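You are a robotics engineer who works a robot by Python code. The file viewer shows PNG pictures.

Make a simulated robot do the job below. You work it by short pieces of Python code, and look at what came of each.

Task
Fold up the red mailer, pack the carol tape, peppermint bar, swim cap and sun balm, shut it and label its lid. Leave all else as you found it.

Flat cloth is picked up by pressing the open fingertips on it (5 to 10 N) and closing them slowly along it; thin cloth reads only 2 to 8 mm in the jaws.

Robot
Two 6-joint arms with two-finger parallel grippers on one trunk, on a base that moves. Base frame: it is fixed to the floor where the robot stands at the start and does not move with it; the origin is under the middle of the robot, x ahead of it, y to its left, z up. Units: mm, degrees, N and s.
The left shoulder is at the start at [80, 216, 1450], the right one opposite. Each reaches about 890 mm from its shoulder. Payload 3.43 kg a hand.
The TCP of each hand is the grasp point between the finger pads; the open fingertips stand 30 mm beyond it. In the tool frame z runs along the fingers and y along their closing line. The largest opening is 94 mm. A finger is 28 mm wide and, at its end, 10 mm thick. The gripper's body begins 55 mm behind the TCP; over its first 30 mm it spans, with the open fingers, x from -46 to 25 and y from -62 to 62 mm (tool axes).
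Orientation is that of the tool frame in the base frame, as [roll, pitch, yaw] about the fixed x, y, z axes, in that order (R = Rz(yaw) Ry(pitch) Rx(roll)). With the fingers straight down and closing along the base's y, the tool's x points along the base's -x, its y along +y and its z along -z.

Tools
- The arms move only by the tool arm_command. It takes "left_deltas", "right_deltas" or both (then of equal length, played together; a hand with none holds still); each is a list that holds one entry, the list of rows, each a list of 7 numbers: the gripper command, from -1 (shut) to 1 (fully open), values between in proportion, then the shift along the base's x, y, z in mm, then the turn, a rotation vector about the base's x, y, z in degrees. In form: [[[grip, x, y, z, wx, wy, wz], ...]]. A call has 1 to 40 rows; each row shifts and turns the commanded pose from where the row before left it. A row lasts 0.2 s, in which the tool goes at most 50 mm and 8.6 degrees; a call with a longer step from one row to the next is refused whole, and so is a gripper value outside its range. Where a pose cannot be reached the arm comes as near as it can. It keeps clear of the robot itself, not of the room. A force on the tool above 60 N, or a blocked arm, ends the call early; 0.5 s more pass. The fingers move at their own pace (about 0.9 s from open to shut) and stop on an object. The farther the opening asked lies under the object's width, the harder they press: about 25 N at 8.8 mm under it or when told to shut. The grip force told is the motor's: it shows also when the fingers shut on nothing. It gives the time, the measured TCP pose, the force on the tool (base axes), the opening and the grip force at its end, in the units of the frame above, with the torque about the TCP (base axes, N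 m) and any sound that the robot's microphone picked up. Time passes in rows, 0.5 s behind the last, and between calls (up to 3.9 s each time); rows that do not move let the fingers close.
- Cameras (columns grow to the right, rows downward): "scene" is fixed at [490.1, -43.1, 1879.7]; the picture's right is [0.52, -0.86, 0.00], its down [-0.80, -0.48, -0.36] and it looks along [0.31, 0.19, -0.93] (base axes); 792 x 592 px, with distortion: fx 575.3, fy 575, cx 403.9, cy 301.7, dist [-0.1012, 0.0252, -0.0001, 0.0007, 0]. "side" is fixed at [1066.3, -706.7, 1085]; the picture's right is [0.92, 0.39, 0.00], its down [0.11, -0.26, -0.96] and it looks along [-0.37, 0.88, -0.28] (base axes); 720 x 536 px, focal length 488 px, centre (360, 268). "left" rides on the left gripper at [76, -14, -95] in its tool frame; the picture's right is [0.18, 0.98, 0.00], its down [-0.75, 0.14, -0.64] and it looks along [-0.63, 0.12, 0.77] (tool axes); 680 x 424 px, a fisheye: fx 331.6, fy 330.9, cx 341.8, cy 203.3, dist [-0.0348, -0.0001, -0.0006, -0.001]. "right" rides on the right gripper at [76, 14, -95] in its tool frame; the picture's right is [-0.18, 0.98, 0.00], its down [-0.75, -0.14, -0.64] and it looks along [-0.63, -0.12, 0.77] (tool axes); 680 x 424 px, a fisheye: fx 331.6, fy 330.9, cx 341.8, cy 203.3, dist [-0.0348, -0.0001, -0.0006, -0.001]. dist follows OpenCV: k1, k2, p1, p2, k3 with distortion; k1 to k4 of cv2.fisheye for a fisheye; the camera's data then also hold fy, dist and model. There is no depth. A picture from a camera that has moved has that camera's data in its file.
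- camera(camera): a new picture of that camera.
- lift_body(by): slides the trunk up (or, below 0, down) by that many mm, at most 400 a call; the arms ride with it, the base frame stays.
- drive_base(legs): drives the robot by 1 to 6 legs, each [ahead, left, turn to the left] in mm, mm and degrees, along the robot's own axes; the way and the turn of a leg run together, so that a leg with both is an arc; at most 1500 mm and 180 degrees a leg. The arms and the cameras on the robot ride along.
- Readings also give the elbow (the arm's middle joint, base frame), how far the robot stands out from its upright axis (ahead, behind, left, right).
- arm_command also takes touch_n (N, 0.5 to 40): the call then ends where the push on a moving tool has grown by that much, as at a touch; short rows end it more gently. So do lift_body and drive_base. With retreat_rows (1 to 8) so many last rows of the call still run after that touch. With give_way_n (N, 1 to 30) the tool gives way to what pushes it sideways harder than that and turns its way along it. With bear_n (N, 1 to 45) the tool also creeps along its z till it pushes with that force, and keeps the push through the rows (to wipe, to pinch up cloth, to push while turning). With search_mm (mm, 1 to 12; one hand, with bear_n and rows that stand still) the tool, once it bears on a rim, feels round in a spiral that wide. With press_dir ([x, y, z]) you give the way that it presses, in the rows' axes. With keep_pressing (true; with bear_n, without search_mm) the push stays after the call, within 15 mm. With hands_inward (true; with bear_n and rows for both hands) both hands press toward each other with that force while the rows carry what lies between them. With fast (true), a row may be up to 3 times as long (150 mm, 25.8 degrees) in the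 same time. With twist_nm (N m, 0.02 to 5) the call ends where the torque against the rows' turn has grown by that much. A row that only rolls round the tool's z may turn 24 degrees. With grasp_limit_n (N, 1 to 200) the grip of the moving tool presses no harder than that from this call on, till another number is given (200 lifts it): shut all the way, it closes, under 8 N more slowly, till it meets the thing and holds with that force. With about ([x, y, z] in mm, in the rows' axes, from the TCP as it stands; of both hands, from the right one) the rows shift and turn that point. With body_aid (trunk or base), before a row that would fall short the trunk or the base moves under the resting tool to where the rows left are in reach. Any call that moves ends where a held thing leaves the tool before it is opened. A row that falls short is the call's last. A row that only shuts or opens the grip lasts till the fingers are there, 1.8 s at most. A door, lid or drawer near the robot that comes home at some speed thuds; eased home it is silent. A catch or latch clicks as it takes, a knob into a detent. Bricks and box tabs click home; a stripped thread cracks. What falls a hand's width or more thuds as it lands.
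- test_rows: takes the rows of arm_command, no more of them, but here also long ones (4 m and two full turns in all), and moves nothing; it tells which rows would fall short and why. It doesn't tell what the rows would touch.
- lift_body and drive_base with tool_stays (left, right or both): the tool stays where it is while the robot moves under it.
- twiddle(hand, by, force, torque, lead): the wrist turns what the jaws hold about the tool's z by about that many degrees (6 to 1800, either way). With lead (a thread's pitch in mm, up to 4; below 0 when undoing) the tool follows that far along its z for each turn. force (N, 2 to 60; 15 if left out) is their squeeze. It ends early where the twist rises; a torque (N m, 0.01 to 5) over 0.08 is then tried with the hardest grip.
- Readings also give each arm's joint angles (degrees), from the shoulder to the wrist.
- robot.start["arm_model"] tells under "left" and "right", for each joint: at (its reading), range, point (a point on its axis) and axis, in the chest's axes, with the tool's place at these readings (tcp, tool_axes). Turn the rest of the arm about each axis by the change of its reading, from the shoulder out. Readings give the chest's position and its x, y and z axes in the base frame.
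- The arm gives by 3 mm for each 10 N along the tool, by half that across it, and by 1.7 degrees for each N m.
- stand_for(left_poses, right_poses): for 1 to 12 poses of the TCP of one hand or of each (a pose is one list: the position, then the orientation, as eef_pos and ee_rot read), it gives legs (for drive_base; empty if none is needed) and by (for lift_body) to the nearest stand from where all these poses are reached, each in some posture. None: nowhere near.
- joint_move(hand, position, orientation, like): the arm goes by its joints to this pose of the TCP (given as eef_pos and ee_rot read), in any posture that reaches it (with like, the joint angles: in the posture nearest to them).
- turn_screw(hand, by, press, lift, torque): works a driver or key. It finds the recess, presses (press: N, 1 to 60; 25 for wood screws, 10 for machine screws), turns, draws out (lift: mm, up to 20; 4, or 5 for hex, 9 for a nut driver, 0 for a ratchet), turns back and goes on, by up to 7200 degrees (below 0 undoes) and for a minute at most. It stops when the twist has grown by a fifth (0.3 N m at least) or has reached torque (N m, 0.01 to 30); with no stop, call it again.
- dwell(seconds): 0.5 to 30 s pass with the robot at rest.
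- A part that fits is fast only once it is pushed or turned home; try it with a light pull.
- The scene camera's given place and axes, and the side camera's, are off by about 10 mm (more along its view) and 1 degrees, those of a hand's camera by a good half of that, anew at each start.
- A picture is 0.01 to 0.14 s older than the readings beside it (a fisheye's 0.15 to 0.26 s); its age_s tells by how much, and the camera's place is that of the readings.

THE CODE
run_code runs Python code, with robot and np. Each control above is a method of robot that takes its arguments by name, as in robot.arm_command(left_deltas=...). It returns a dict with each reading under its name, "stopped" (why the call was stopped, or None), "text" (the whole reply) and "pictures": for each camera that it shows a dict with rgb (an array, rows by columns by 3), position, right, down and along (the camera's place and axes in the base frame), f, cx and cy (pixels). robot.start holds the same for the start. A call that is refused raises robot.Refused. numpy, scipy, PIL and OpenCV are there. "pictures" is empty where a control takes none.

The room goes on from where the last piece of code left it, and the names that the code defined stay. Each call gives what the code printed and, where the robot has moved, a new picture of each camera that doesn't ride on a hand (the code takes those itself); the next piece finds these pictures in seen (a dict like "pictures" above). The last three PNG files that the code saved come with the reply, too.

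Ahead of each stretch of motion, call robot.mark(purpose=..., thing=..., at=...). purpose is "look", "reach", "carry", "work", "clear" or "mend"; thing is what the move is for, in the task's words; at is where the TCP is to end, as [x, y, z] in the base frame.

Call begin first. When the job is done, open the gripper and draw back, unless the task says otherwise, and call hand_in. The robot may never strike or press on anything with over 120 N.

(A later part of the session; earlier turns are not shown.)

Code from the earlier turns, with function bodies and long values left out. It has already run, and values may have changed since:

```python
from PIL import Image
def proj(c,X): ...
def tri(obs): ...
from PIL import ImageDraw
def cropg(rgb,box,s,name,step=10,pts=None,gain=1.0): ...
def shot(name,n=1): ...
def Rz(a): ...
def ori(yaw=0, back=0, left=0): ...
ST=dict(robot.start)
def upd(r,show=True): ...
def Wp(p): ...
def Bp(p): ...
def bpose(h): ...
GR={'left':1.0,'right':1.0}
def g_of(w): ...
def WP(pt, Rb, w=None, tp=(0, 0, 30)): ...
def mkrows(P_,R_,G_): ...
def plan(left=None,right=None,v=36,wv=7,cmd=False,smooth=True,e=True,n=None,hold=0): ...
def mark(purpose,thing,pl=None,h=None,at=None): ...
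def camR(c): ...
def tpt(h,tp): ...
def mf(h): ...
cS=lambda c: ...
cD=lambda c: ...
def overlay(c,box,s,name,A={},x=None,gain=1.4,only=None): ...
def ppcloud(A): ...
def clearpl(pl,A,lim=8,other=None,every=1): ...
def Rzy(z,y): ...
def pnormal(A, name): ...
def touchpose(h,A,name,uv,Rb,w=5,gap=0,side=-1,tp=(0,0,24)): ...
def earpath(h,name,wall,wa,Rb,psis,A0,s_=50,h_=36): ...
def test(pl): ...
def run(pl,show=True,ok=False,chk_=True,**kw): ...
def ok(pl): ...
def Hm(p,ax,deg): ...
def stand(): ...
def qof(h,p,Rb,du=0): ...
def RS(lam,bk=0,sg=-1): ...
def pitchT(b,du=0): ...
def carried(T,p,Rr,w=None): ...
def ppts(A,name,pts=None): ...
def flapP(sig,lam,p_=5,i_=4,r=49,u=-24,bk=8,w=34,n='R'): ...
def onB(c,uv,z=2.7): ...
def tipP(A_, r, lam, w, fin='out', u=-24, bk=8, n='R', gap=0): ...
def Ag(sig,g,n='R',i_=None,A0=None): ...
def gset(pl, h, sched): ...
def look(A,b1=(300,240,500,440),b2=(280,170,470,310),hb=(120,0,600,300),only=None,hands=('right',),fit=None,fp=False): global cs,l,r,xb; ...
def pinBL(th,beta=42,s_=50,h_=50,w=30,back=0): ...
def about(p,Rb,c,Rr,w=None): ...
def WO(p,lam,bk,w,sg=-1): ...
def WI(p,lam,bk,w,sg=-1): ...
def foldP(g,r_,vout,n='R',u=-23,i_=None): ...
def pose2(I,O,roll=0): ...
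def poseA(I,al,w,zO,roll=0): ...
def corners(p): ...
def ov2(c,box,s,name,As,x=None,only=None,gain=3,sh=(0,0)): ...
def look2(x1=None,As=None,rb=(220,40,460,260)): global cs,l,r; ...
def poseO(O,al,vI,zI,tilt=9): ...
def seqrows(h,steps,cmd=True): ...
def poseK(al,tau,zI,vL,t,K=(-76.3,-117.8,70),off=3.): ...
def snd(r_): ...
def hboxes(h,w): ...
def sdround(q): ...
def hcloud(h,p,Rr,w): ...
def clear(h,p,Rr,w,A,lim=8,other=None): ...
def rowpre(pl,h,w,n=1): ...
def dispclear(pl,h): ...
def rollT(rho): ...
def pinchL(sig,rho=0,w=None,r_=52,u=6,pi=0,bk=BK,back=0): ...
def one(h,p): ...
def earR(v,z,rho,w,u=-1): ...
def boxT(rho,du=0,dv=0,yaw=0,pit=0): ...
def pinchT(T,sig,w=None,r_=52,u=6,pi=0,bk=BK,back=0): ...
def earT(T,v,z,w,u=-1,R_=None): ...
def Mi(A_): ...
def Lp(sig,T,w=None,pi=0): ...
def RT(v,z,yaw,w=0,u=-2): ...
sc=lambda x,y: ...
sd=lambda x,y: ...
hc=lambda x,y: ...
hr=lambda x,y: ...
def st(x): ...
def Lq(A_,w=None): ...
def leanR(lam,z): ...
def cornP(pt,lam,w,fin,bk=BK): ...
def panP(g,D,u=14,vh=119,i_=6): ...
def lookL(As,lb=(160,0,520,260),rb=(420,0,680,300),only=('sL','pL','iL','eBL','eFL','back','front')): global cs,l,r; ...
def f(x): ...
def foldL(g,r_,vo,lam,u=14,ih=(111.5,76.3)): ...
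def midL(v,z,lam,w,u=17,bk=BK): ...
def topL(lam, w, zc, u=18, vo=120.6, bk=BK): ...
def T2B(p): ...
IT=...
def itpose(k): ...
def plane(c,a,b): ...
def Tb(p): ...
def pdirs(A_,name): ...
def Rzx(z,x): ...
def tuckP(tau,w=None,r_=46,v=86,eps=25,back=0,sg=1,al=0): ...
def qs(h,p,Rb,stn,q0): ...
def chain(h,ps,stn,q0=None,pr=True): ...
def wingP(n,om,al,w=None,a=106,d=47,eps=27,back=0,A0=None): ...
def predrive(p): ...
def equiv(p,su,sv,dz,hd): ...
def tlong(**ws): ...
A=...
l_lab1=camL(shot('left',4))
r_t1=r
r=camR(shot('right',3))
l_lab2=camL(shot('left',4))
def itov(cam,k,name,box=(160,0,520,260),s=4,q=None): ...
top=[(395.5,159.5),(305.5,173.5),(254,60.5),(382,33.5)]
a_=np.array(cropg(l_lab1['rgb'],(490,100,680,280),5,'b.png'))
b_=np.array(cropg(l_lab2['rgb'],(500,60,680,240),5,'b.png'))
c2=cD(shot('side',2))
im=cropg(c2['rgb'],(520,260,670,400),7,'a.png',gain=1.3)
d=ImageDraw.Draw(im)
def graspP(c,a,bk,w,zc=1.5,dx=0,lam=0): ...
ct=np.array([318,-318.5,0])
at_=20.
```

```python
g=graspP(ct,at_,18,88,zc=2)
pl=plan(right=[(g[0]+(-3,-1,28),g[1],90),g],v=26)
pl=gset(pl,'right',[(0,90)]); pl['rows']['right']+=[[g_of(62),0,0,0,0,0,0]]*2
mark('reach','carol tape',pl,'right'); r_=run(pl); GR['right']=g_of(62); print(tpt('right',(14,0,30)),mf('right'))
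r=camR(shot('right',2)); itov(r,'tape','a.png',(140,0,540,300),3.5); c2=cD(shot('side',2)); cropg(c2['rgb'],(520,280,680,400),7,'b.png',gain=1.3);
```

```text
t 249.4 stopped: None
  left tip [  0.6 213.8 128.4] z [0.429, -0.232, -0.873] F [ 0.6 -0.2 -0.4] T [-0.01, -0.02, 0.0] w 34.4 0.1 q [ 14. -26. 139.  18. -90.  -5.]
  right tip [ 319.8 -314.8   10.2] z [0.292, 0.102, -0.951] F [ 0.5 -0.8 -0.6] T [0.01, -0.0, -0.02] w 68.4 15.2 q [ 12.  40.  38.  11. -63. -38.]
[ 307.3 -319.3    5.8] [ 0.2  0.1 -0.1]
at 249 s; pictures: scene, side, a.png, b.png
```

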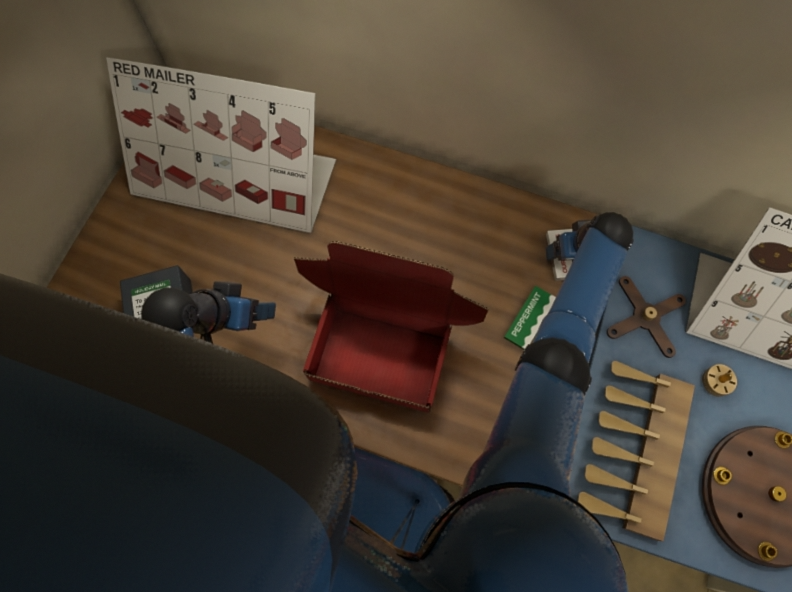

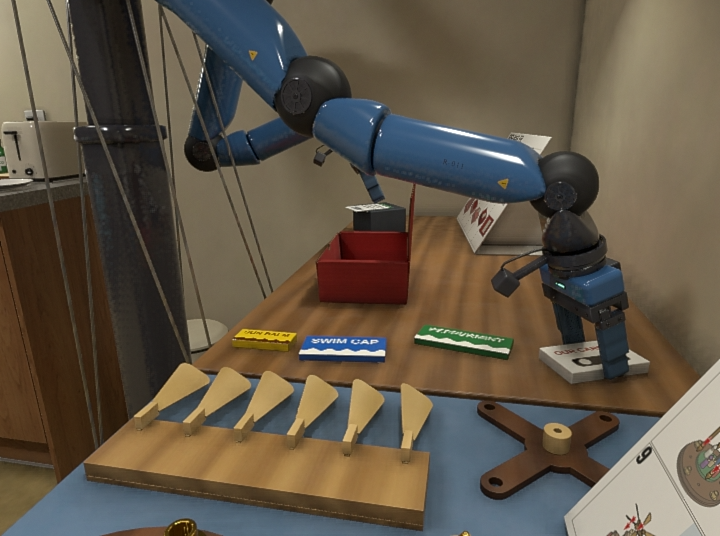

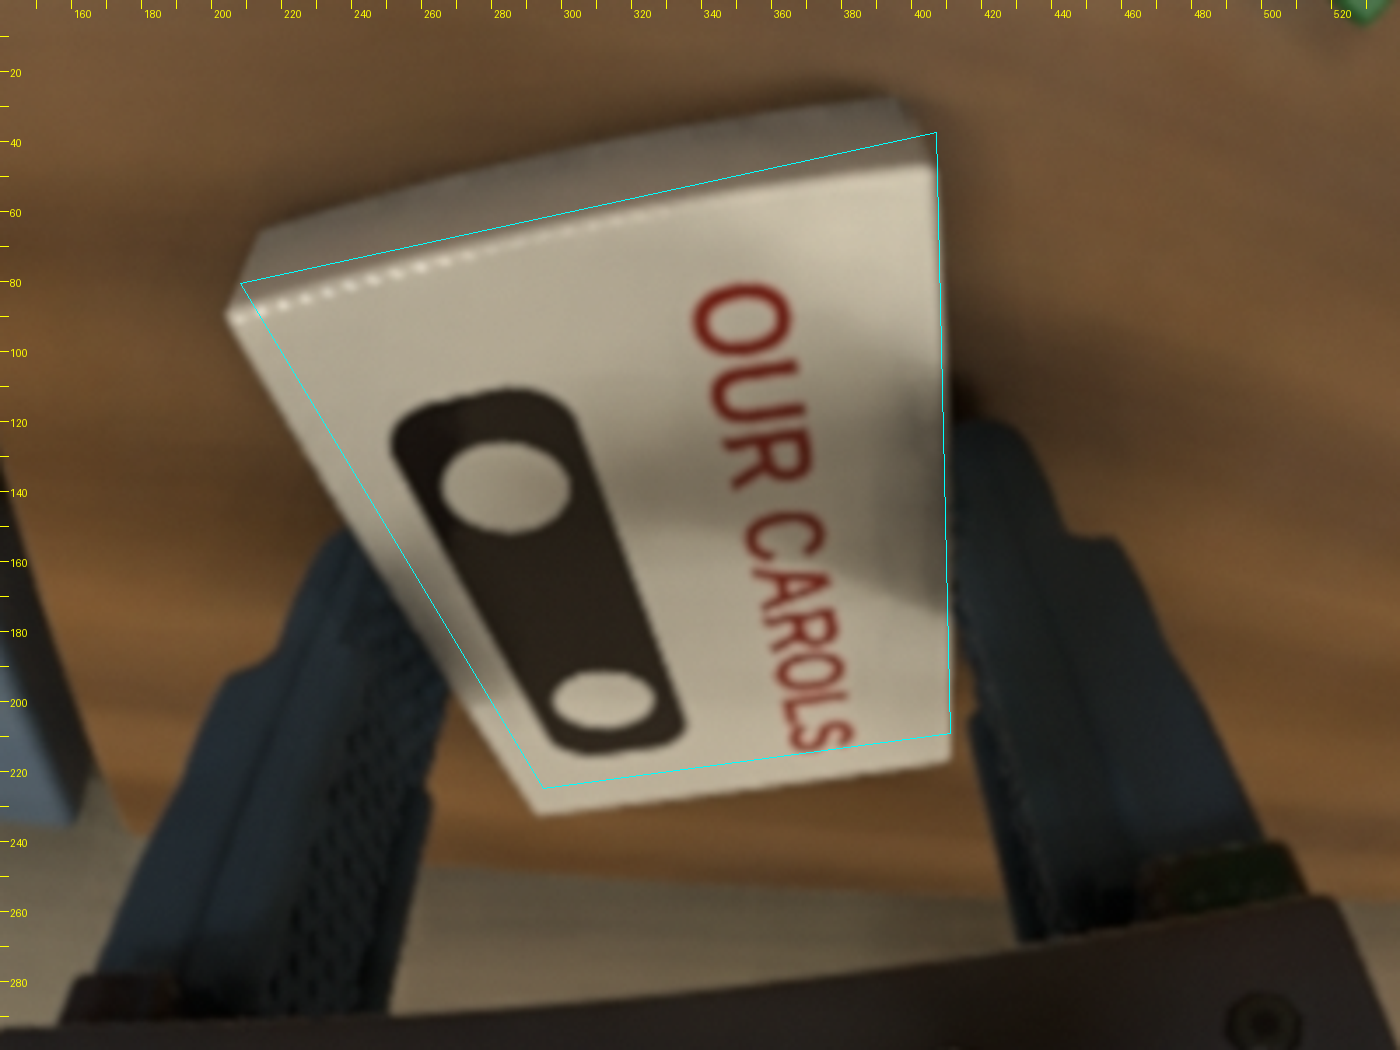

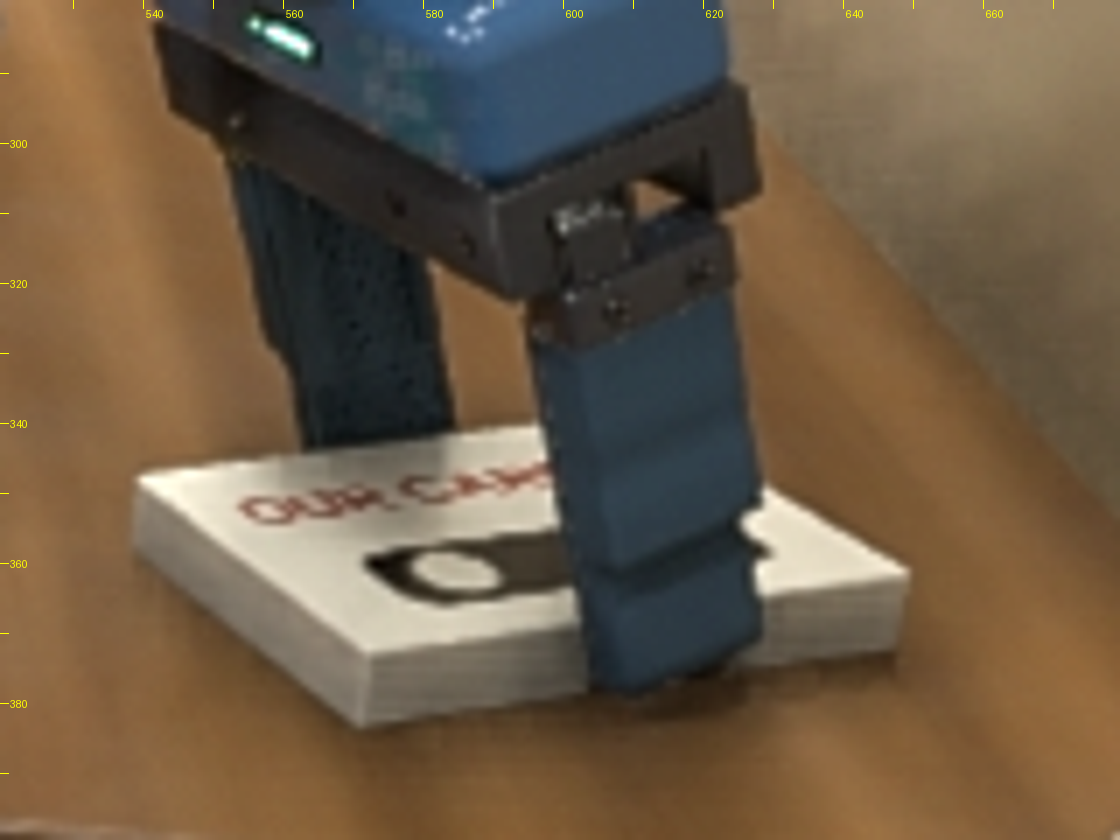

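```python
def itcloud(L,W,H):
    g=np.stack(np.meshgrid(np.linspace(-L/2,L/2,28),np.linspace(-W/2,W/2,14),[0,H]),-1).reshape(-1,3); return g
def carryclear(pl,c,a,size,A_,lim=12):
    P_,R_,_=pl['sm']['right']; pm_,Rm_=bpose('right'); q=(itcloud(*size)@Rz(a).T+c-pm_)@Rm_; cl=ppcloud(A_)
    from scipy.spatial import cKDTree
    tr={n:cKDTree(v) for n,v in cl.items() if n!='base'}
    for i,(p,Rr) in enumerate(zip(P_,R_)):
        Q_=q@Rr.T+p; d={n:t.query(Q_)[0].min()-1.3 for n,t in tr.items()}; n=min(d,key=d.get)
        if d[n]<lim: print(i,n,round(d[n]),Q_.mean(0).round(0))
    return Q_
def heldP(c0,a0,c1,a1,w=None):   # hand pose that puts the held thing (now at c0,a0) at c1,a1
    pm_,Rm_=bpose('right'); Rr=Rz(a1-a0); return (np.array(c1,float)+Rr@(pm_-c0),Rr@Rm_,w)
tip=tpt('right',(0,0,30)); c0=np.r_[(tip-5.5*Rz(at_)[:,0])[:2],3.]
H=lambda u,v,z,a:heldP(c0,at_,(u,v,z),a)
pl=plan(right=[H(305,-318,32,at_),H(150,-295,72,12),H(15,-235,98,4),H(-2,-90,102,0),H(2,35,72,0),H(3,44,30,0),H(3,45,2.5,0)],v=44,hold=2)
print(len(pl['rows']['right']),ok(pl)); clearpl(pl,A,15); Q_=carryclear(pl,c0,at_,(110,70,15),A); print(Q_.min(0),Q_.max(0))
```

```text
21 True
right 0 [ 320. -315.   10.] [(6, 'tip+', 'table')]
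right 18 [ 8. 45. 22.] [(15, 'tip+', 'base')]
right 19 [ 8. 45. 10.] [(3, 'tip+', 'base'), (5, 'tip+', 'table'), (14, 'body', 'iL')]
[-52.   10.    2.5] [58.  80.  17.5]
at 249 s; pictures: scene, side
```

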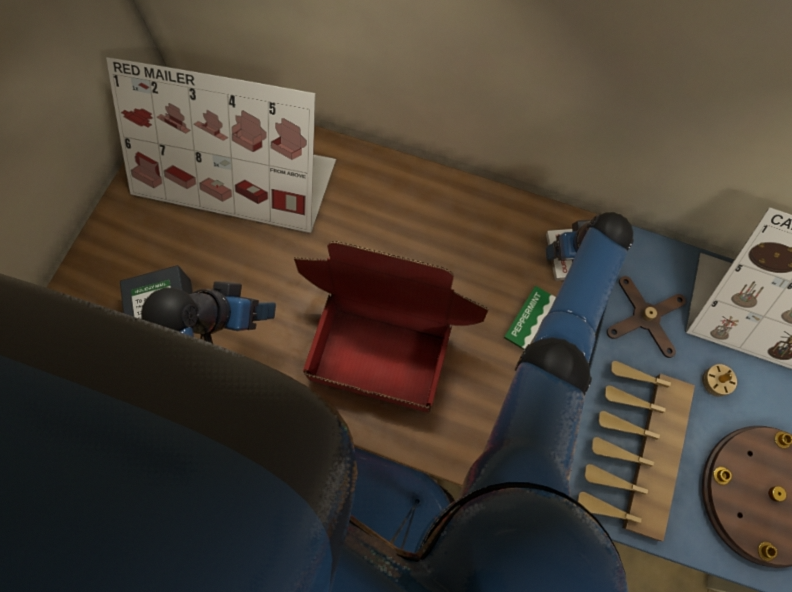

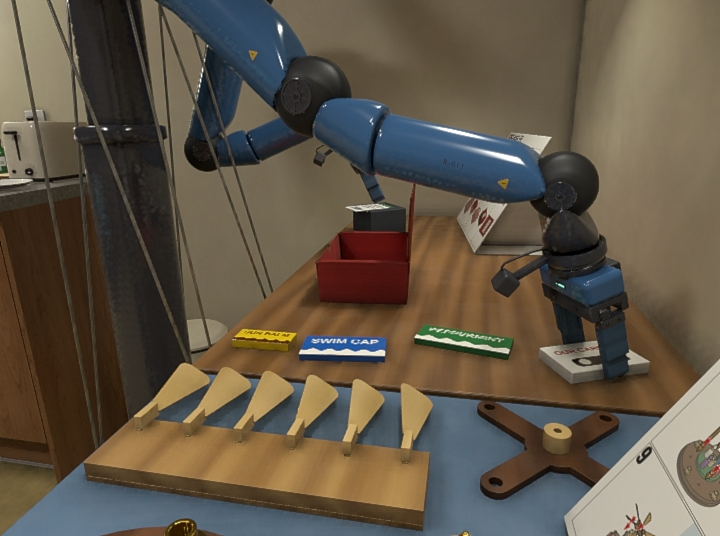

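```python
tgt=H(3,45,2.5,0)
pl=plan(right=[H(305,-318,32,at_),H(150,-295,74,12),H(15,-235,102,4),H(-4,-90,106,0),H(0,35,74,0),H(1,43,30,0)],v=44)
mark('carry','carol tape',at=tgt[0]); r_=run(pl); print(bpose('right')[0]-pl['sm']['right'][0][-1])
r=camR(shot('right',2)); overlay(r,(80,0,620,330),3,'a.png',A,None,gain=1.4,only=['base','back','iL','iR','front']);
```

```text
t 253.5 stopped: None
  left tip [  0.6 213.9 128.5] z [0.43, -0.232, -0.872] F [0.  0.1 0.5] T [0.03, -0.01, 0.01] w 34.4 0.1 q [ 14. -26. 139.  18. -90.  -5.]
  right tip [ 6.1 42.7 36. ] z [0.309, 0.001, -0.951] F [-0.2  0.5 -0.6] T [0.03, -0.01, 0.01] w 68.4 14.9 q [-49.  -3. 106. -13. -90.  45.]
[-0.4 -0.4 -1.2]
at 253 s; pictures: scene, side, a.png
```

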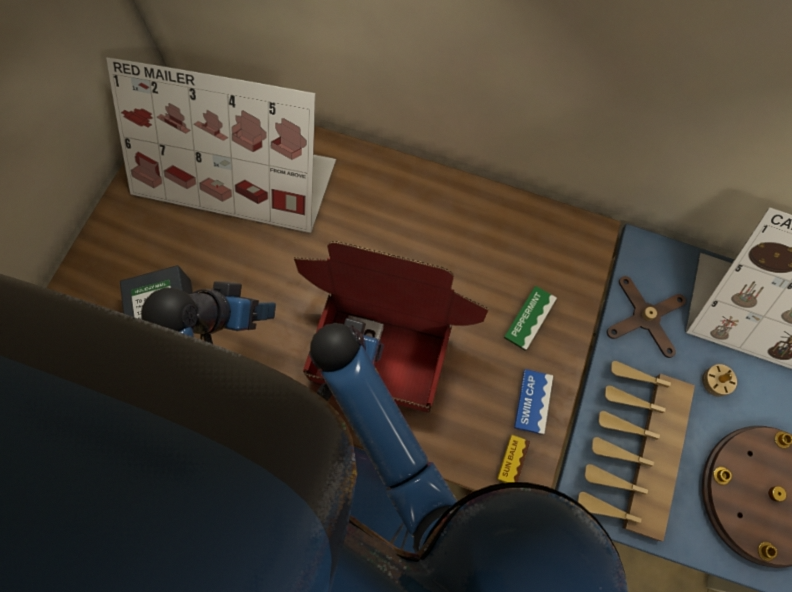

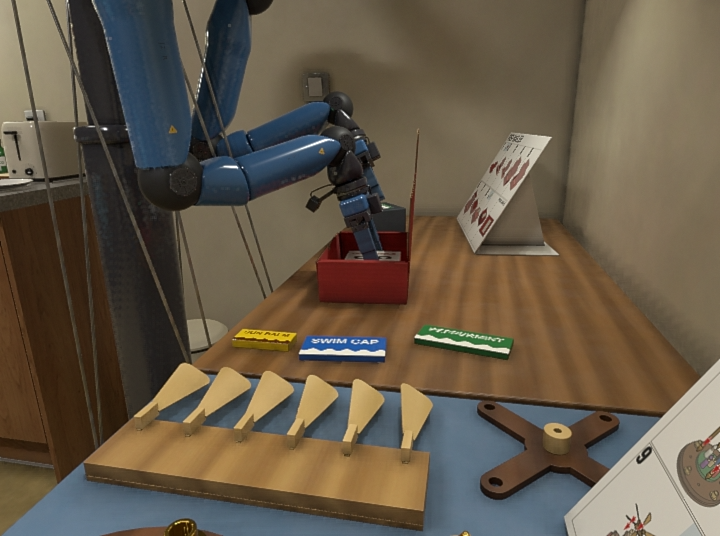

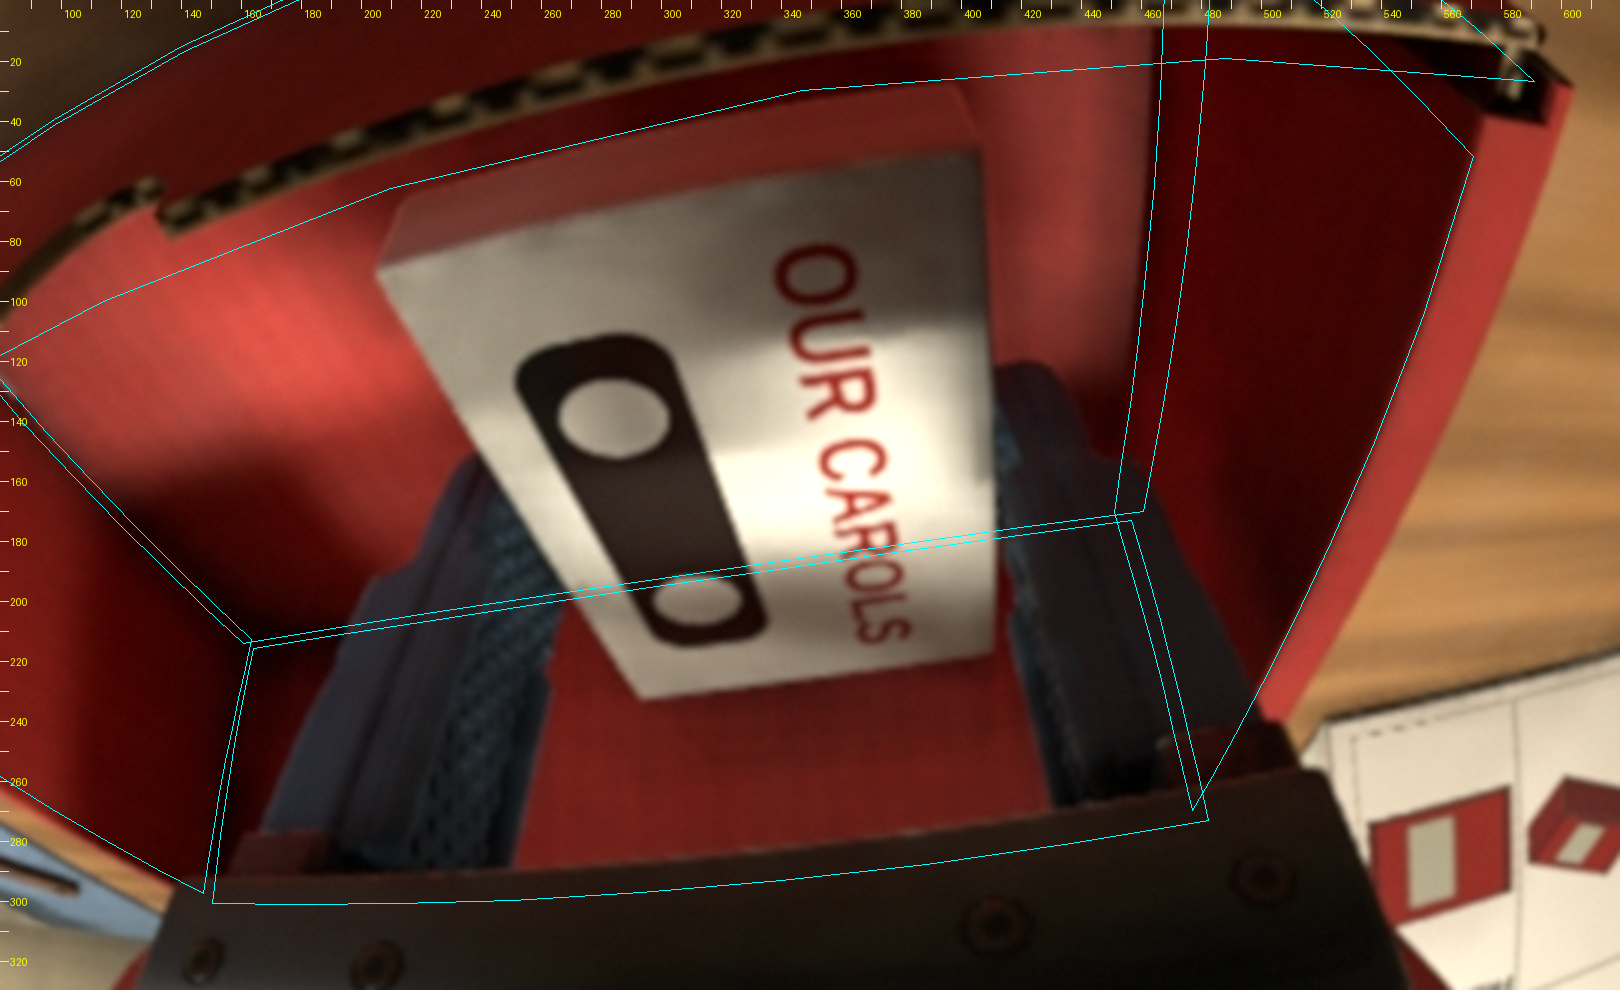

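```python
pl=plan(right=[tgt],v=12,hold=2); r_=run(pl); print(mf('right'))
```

```text
t 254.7 stopped: None
  left tip [  0.4 213.7 128.4] z [0.428, -0.233, -0.873] F [ 0.3  0.1 -0.6] T [0.01, 0.01, 0.01] w 34.4 0.1 q [ 14. -26. 139.  18. -90.  -5.]
  right tip [ 8.3 45.5 11.1] z [0.311, -0.006, -0.951] F [1.3 0.8 4.2] T [0.01, 0.01, -0.05] w 68.4 15.3 q [-49.  -3. 101. -13. -86.  46.]
[1.1 0.3 3. ]
at 255 s; pictures: scene, side
```

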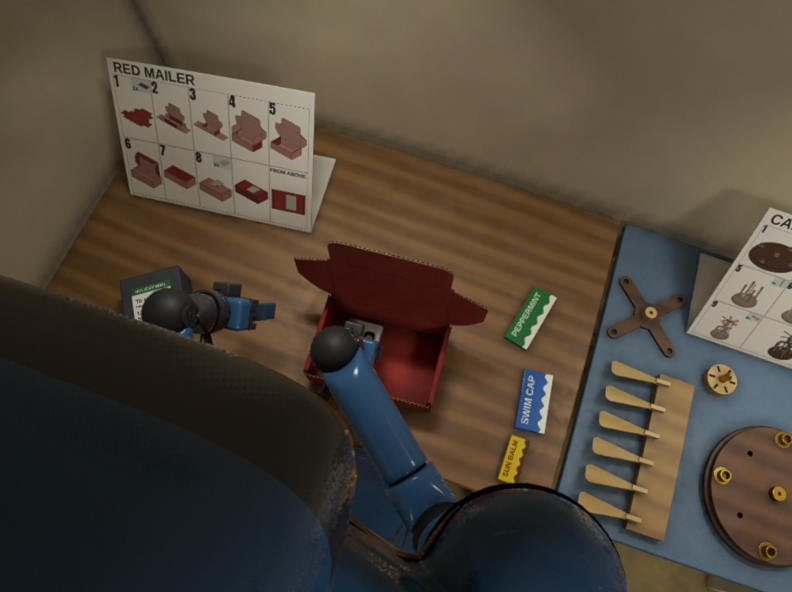

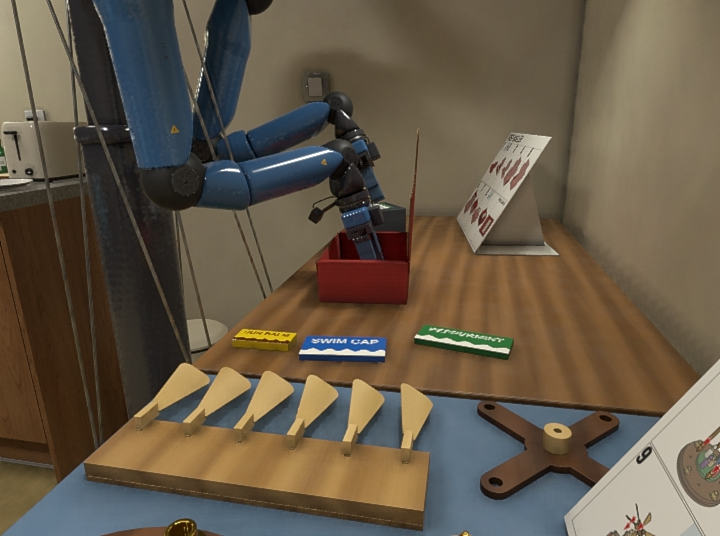

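```python
def toItem(k,bk,w,wopen,mid,zc=2.5):
    c,a,_,_=itpose(k); g=graspP(c,a,bk,w,zc); pm_,Rm_=bpose('right'); t=tpt('right',(0,0,30))
    wps=[WP((t[0]-2,t[1],t[2]+28),Rm_,wopen),WP((t[0]-4,t[1]-14,88),ori(0,12,0),wopen)]+mid+[(g[0]+(-3,0,36),g[1],w),g]
    pl=plan(right=wps,v=44,cmd=True,hold=2); n=len(pl['rows']['right'])
    pl=rowpre(gset(pl,'right',[(0,wopen),(n//2,w)]),'right',wopen,1); return pl,c,a
pl,cm,am=toItem('mint',5,72,78,[WP((-2,-130,108),ori(-3,10,0)),WP((30,-245,98),ori(-10,8,0))])
print(len(pl['rows']['right']),ok(pl)); clearpl(pl,A,15)
```

```text
19 True
right 0 [ 8. 45. 10.] [(3, 'tip+', 'base'), (5, 'tip+', 'table'), (14, 'body', 'iL')]
right 1 [ 8. 45. 10.] [(3, 'tip+', 'base'), (5, 'tip+', 'table'), (9, 'fing+', 'iL'), (10, 'fing+', 'pL')]
right 2 [ 7. 45. 27.] [(9, 'fing+', 'iL'), (10, 'fing+', 'pL')]
right 17 [ 159. -271.    4.] [(3, 'tip+', 'table')]
at 255 s; pictures: scene, side
```

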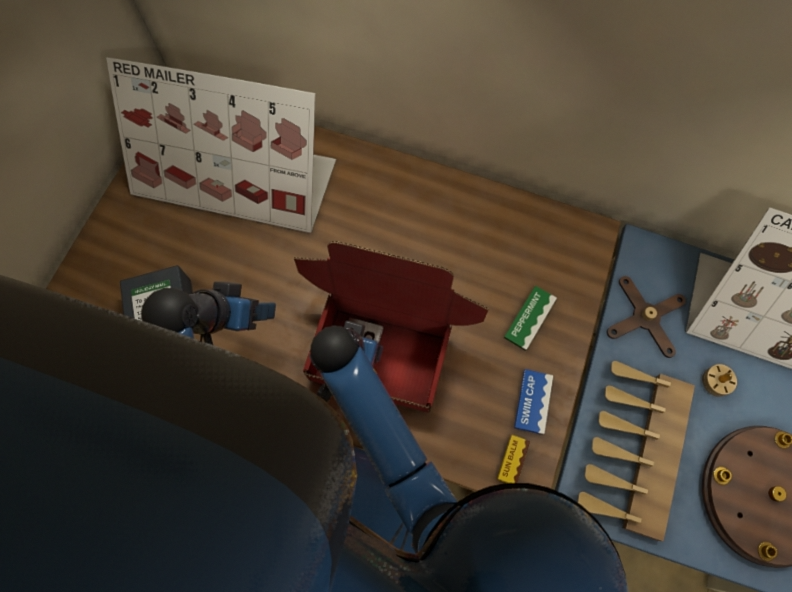

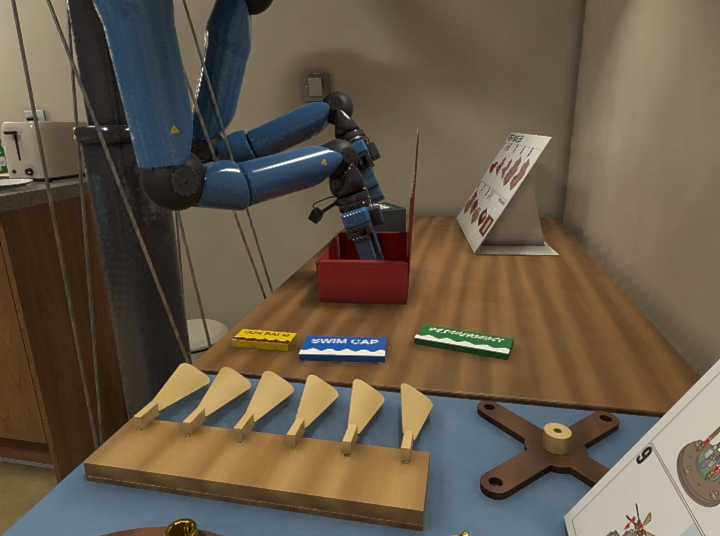

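```python
pl,cm,am=toItem('mint',5,72,78,[WP((-2,-130,108),ori(-3,10,0)),WP((32,-262,96),ori(-10,8,0))])
mark('reach','peppermint bar',pl,'right'); r_=run(pl); print(mf('right'),tpt('right',(14,0,30)),bpose('right')[0]-pl['sm']['right'][0][-1])
def sideov(k,box,s=8,w=None):
    global r,c2
    r=camR(shot('right',2)); itov(r,k,'a.png',(140,0,540,300),3.5); c2=cD(shot('side',3)); im=cropg(c2['rgb'],box,s,'b.png',gain=1.3); d=ImageDraw.Draw(im); w=ST['right_grip_width']
    for P_ in [tpt('right',(x,y,30)) for x in(14,-14) for y in(w/2,-w/2)]+[T2B((*x,IT[k][1])) for x in IT[k][0]]:
        x,y=(proj(c2,[Wp(P_)])[0]-box[:2]+.5)*s; d.ellipse([x-3,y-3,x+3,y+3],outline='cyan')
    im.save('b.png'); cropg(shot('scene',2)['rgb'],(280,220,580,440),4,'c.png',gain=1.6)
sideov('mint',(400,280,530,375))
```

```text
t 259.5 stopped: None
  left tip [  0.5 213.8 128.4] z [0.428, -0.233, -0.873] F [0.2 0.3 0.8] T [0.01, 0.03, -0.01] w 34.4 0.1 q [ 14. -26. 139.  18. -90.  -5.]
  right tip [ 159.6 -270.3    4.4] z [0.087, -0.03, -0.996] F [-0.   0.2  1.4] T [0.01, -0.0, 0.01] w 72.4 0.0 q [  6.  14.  82.  -1. -90.  10.]
[ 0.6  0.  -0.6] [ 146.3 -266.     3.1] [-0.   0.8  0.7]
at 260 s; pictures: scene, side, a.png, b.png, c.png
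```

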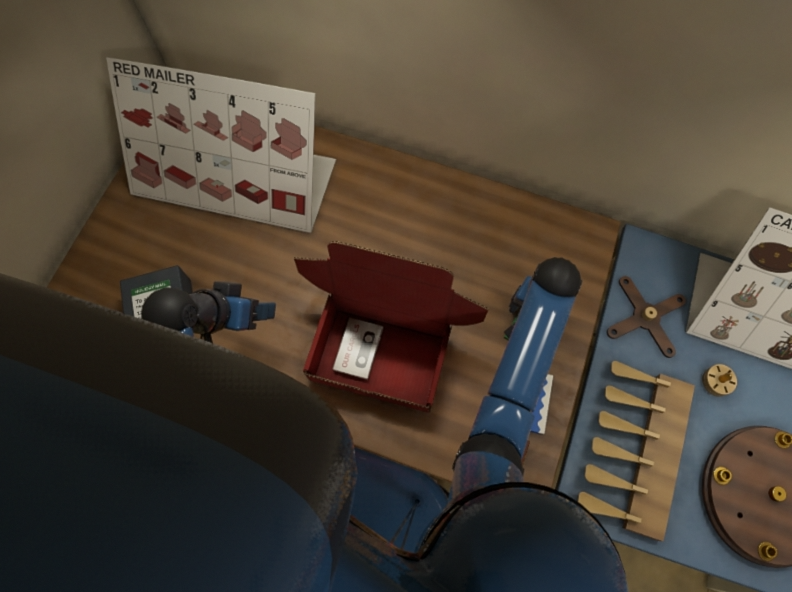

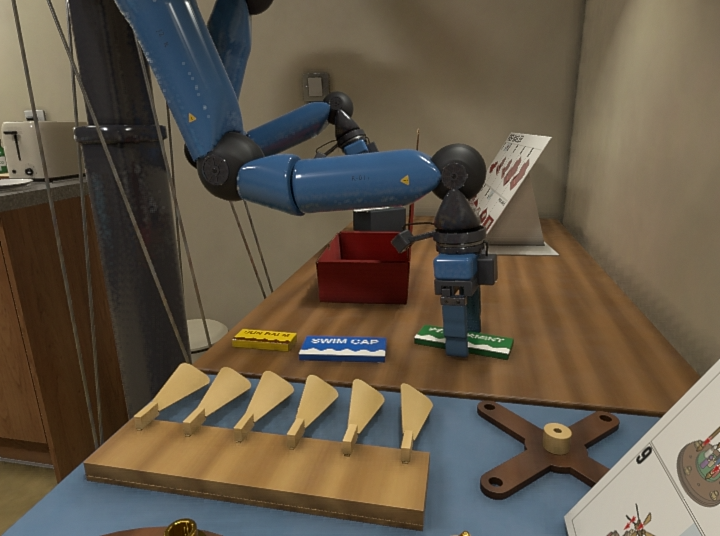

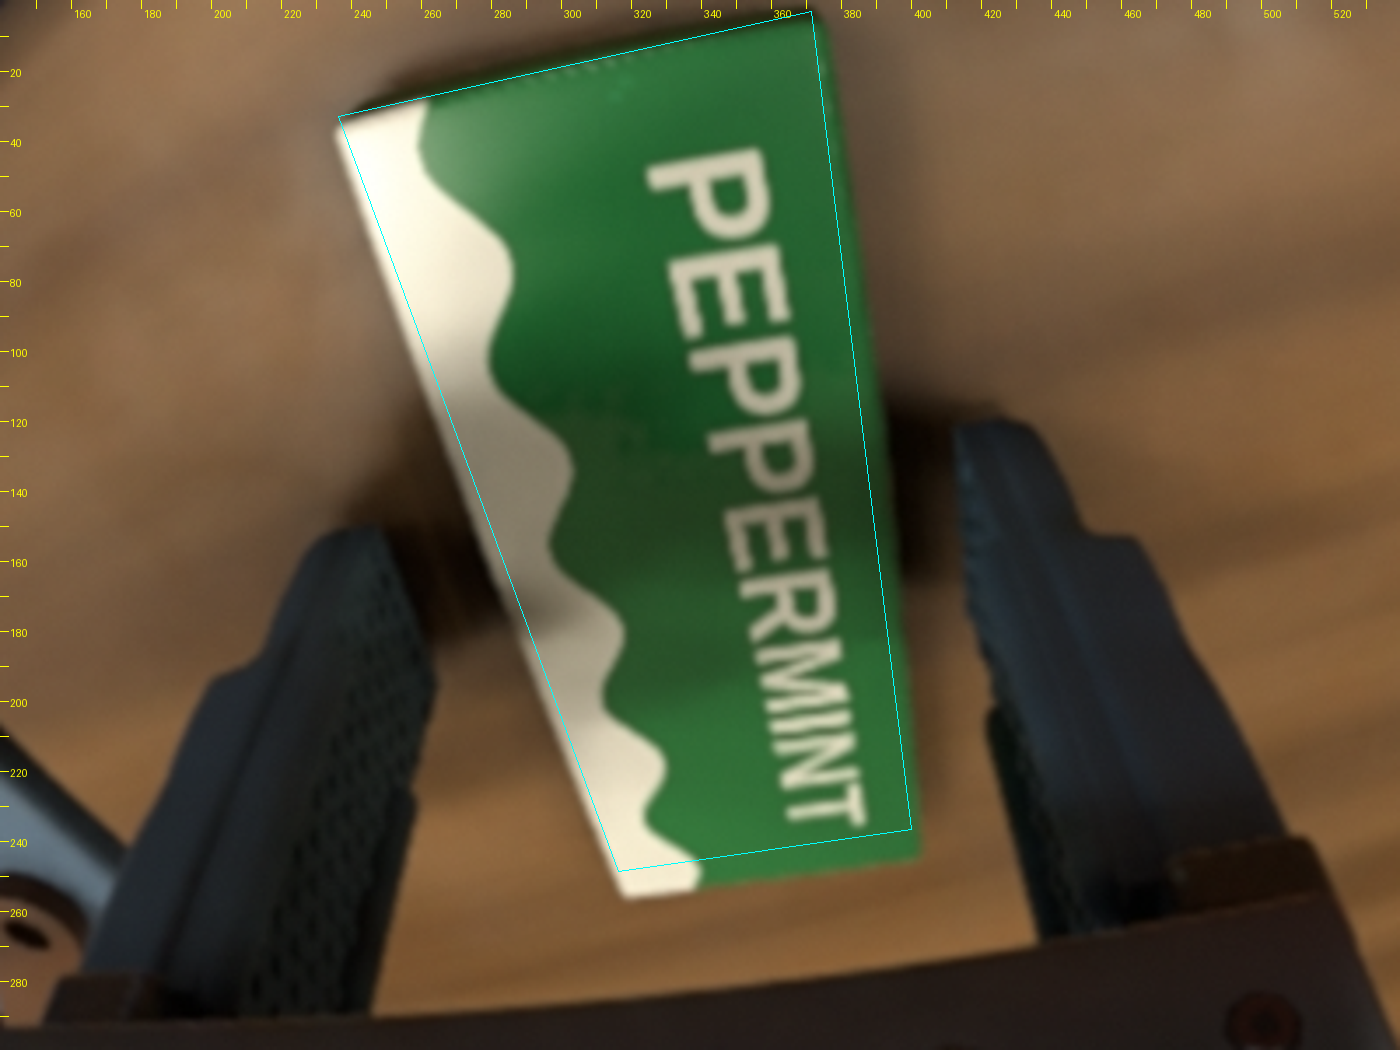

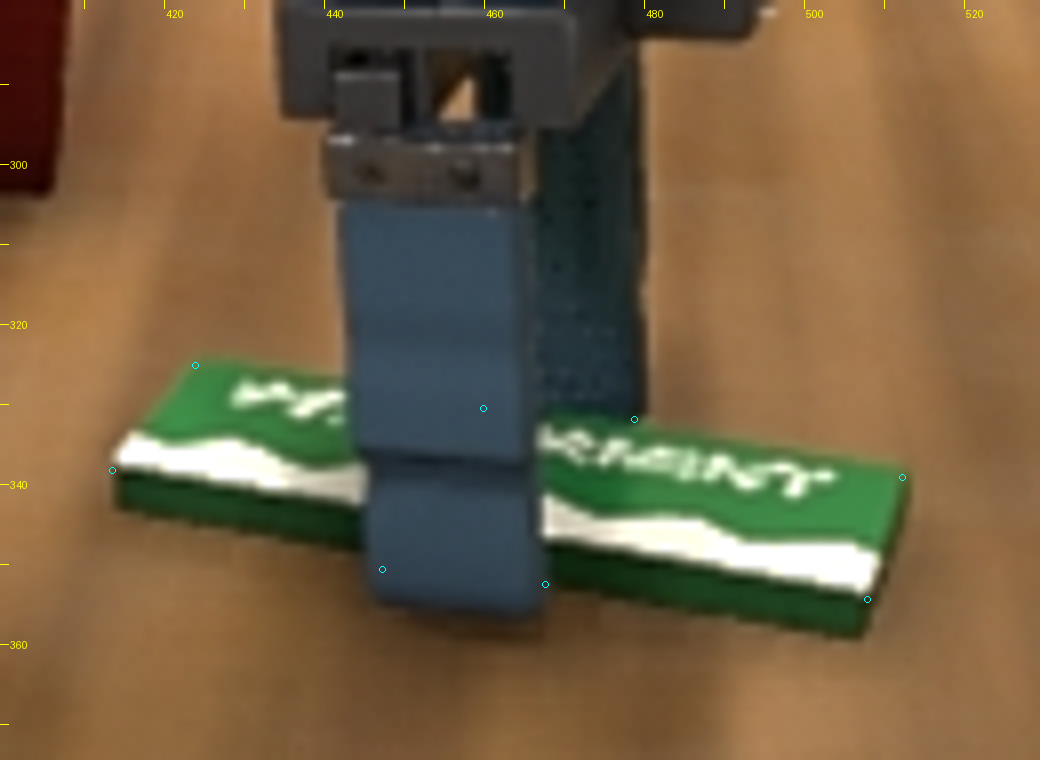

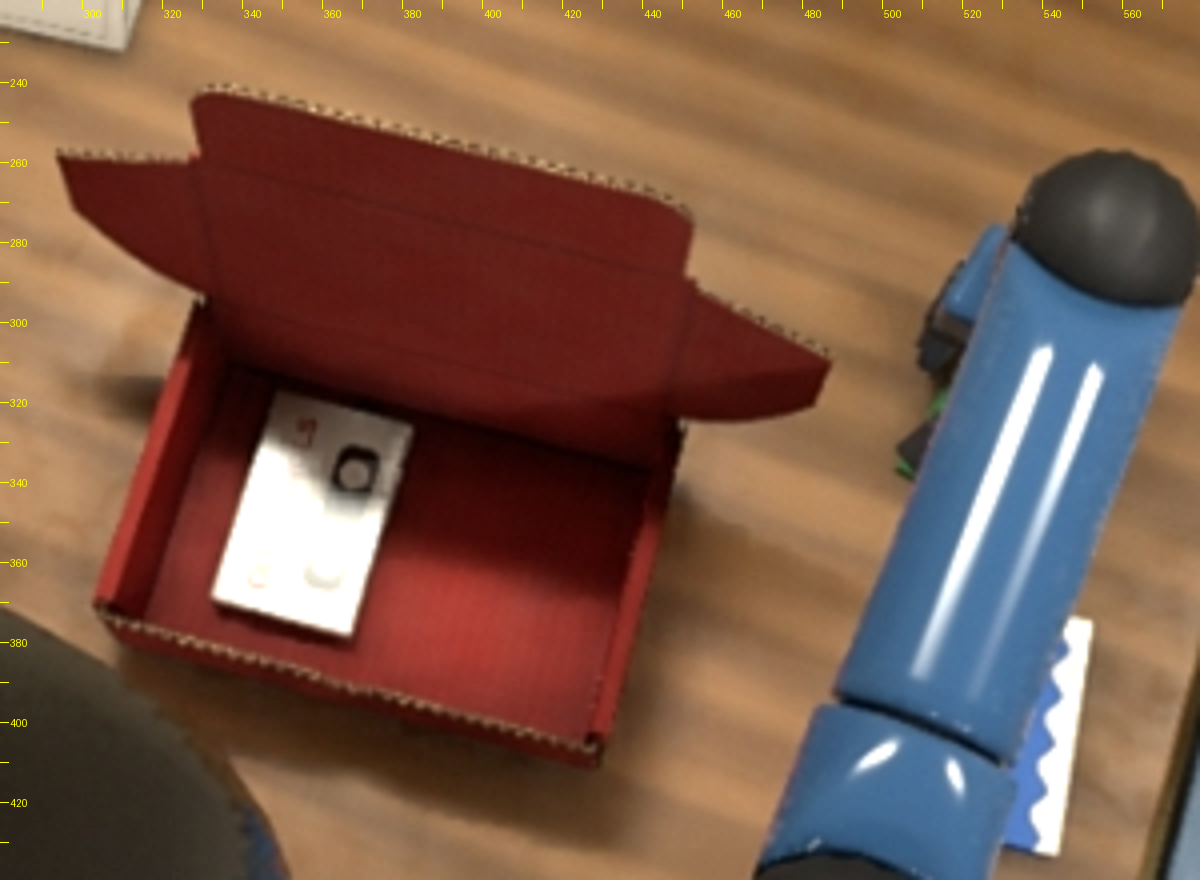

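```python
r_=upd(robot.arm_command(right_deltas=[[[g_of(44),0,0,0,0,0,0]]]),False); GR['right']=g_of(44); print(ST['right_grip_width'],ST['right_grip_force'])
assert 46<ST['right_grip_width']<55
tip=tpt('right',(0,0,30)); c0=np.r_[(tip-1*Rz(am)[:,0])[:2],1.5]
H=lambda u,v,z,a:heldP(c0,am,(u,v,z),a)
tgt=H(2,-45,2.6,0)
pl=plan(right=[H(152,-271,30,am),H(45,-268,80,-10),H(-14,-195,98,-2),H(-10,-75,100,0),H(-2,-47,72,0),H(1,-45,26,0)],v=44)
print(len(pl['rows']['right']),ok(pl)); clearpl(pl,A,15); Q_=carryclear(pl,c0,am,(132,51,9),{**A,'front':86},14); print(Q_.min(0),Q_.max(0))
```

```text
49.4 14.9
12 True
right 0 [ 160. -270.    4.] [(3, 'tip+', 'table')]
10 front 13 [ -2. -47.  74.]
11 back 11 [  1. -45.  45.]
12 back 10 [  1. -45.  30.]
[-65.  -70.5  26. ] [ 67.  -19.5  35. ]
at 261 s; pictures: scene, side
```

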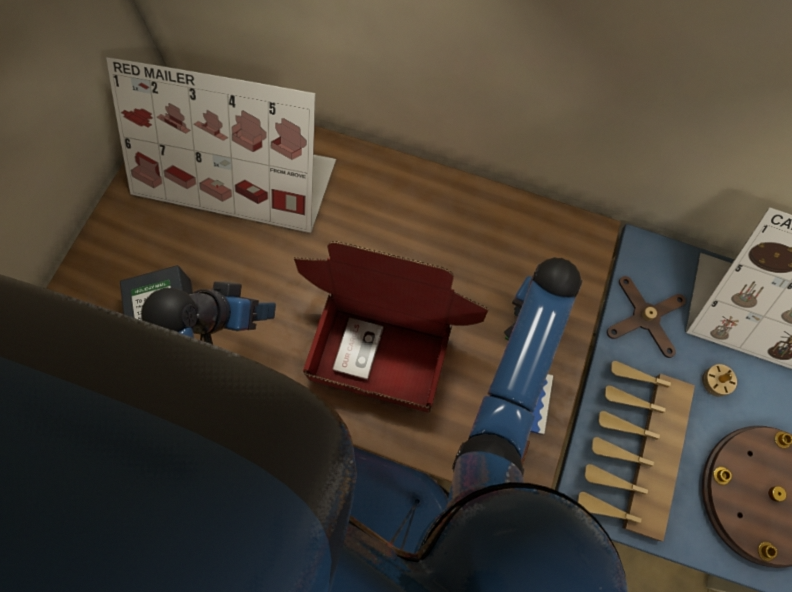

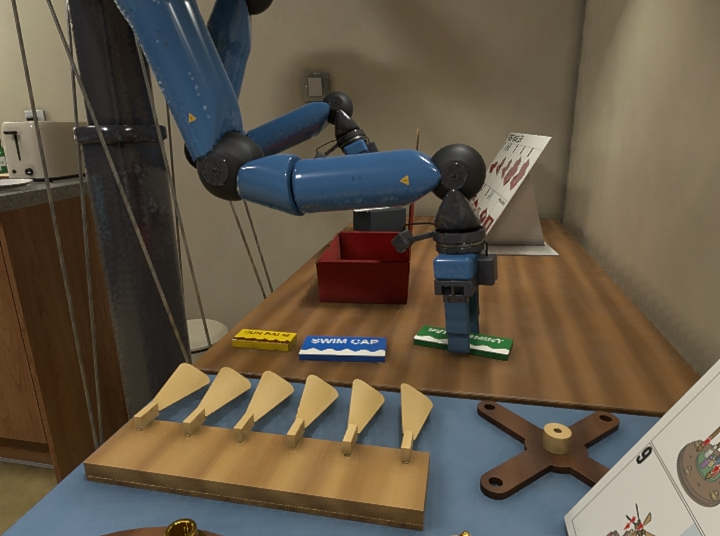

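```python
def slowend(pl,h,wps,v=12):
    # go on from the end of pl, slowly, in the same call
    P_,R_,G_=pl['sm'][h]; p1,R1,_=wps; n=max(2,int(np.ceil(np.linalg.norm(p1-P_[-1])/v))); s=np.linspace(0,1,n+1)[1:]; s=1-(1-s)**1.5
    P2=np.r_[P_,P_[-1]+s[:,None]*(p1-P_[-1])]; R2=np.r_[R_,[R1]*n]; G2=np.r_[G_,[G_[-1]]*n]
    return dict(rows={h:mkrows(P2,R2,G2)+[[float(G2[-1]),0,0,0,0,0,0]]*2},sm={h:(P2,R2,G2)})
pl=plan(right=[H(152,-271,30,am),H(45,-268,80,-10),H(-14,-195,100,-2),H(-8,-75,104,0),H(-2,-47,80,0),H(1,-45,22,0)],v=38)
pl=slowend(pl,'right',H(2,-45,2.8,0),v=8)
mark('carry','peppermint bar',pl,'right'); r_=run(pl); print(mf('right'),snd(r_))
r=camR(shot('right',2)); overlay(r,(80,0,620,330),3,'a.png',A,None,gain=1.4,only=['base','back','iL','iR','front']);
```

```text
t 264.8 stopped: None
  left tip [  0.2 214.8 129. ] z [0.428, -0.233, -0.873] F [ 1.  -0.5 -0.5] T [-0.01, 0.01, -0.02] w 34.4 0.0 q [ 14. -26. 139.  18. -90.  -5.]
  right tip [  2.8 -45.7   8.2] z [0.091, -0.003, -0.996] F [-2.9 -0.4  5. ] T [-0.04, -0.09, -0.02] w 49.4 14.3 q [-31.  -6. 106.  -3. -95.  28.]
[-2.1 -1.   4.2] []
at 265 s; pictures: scene, side, a.png
```

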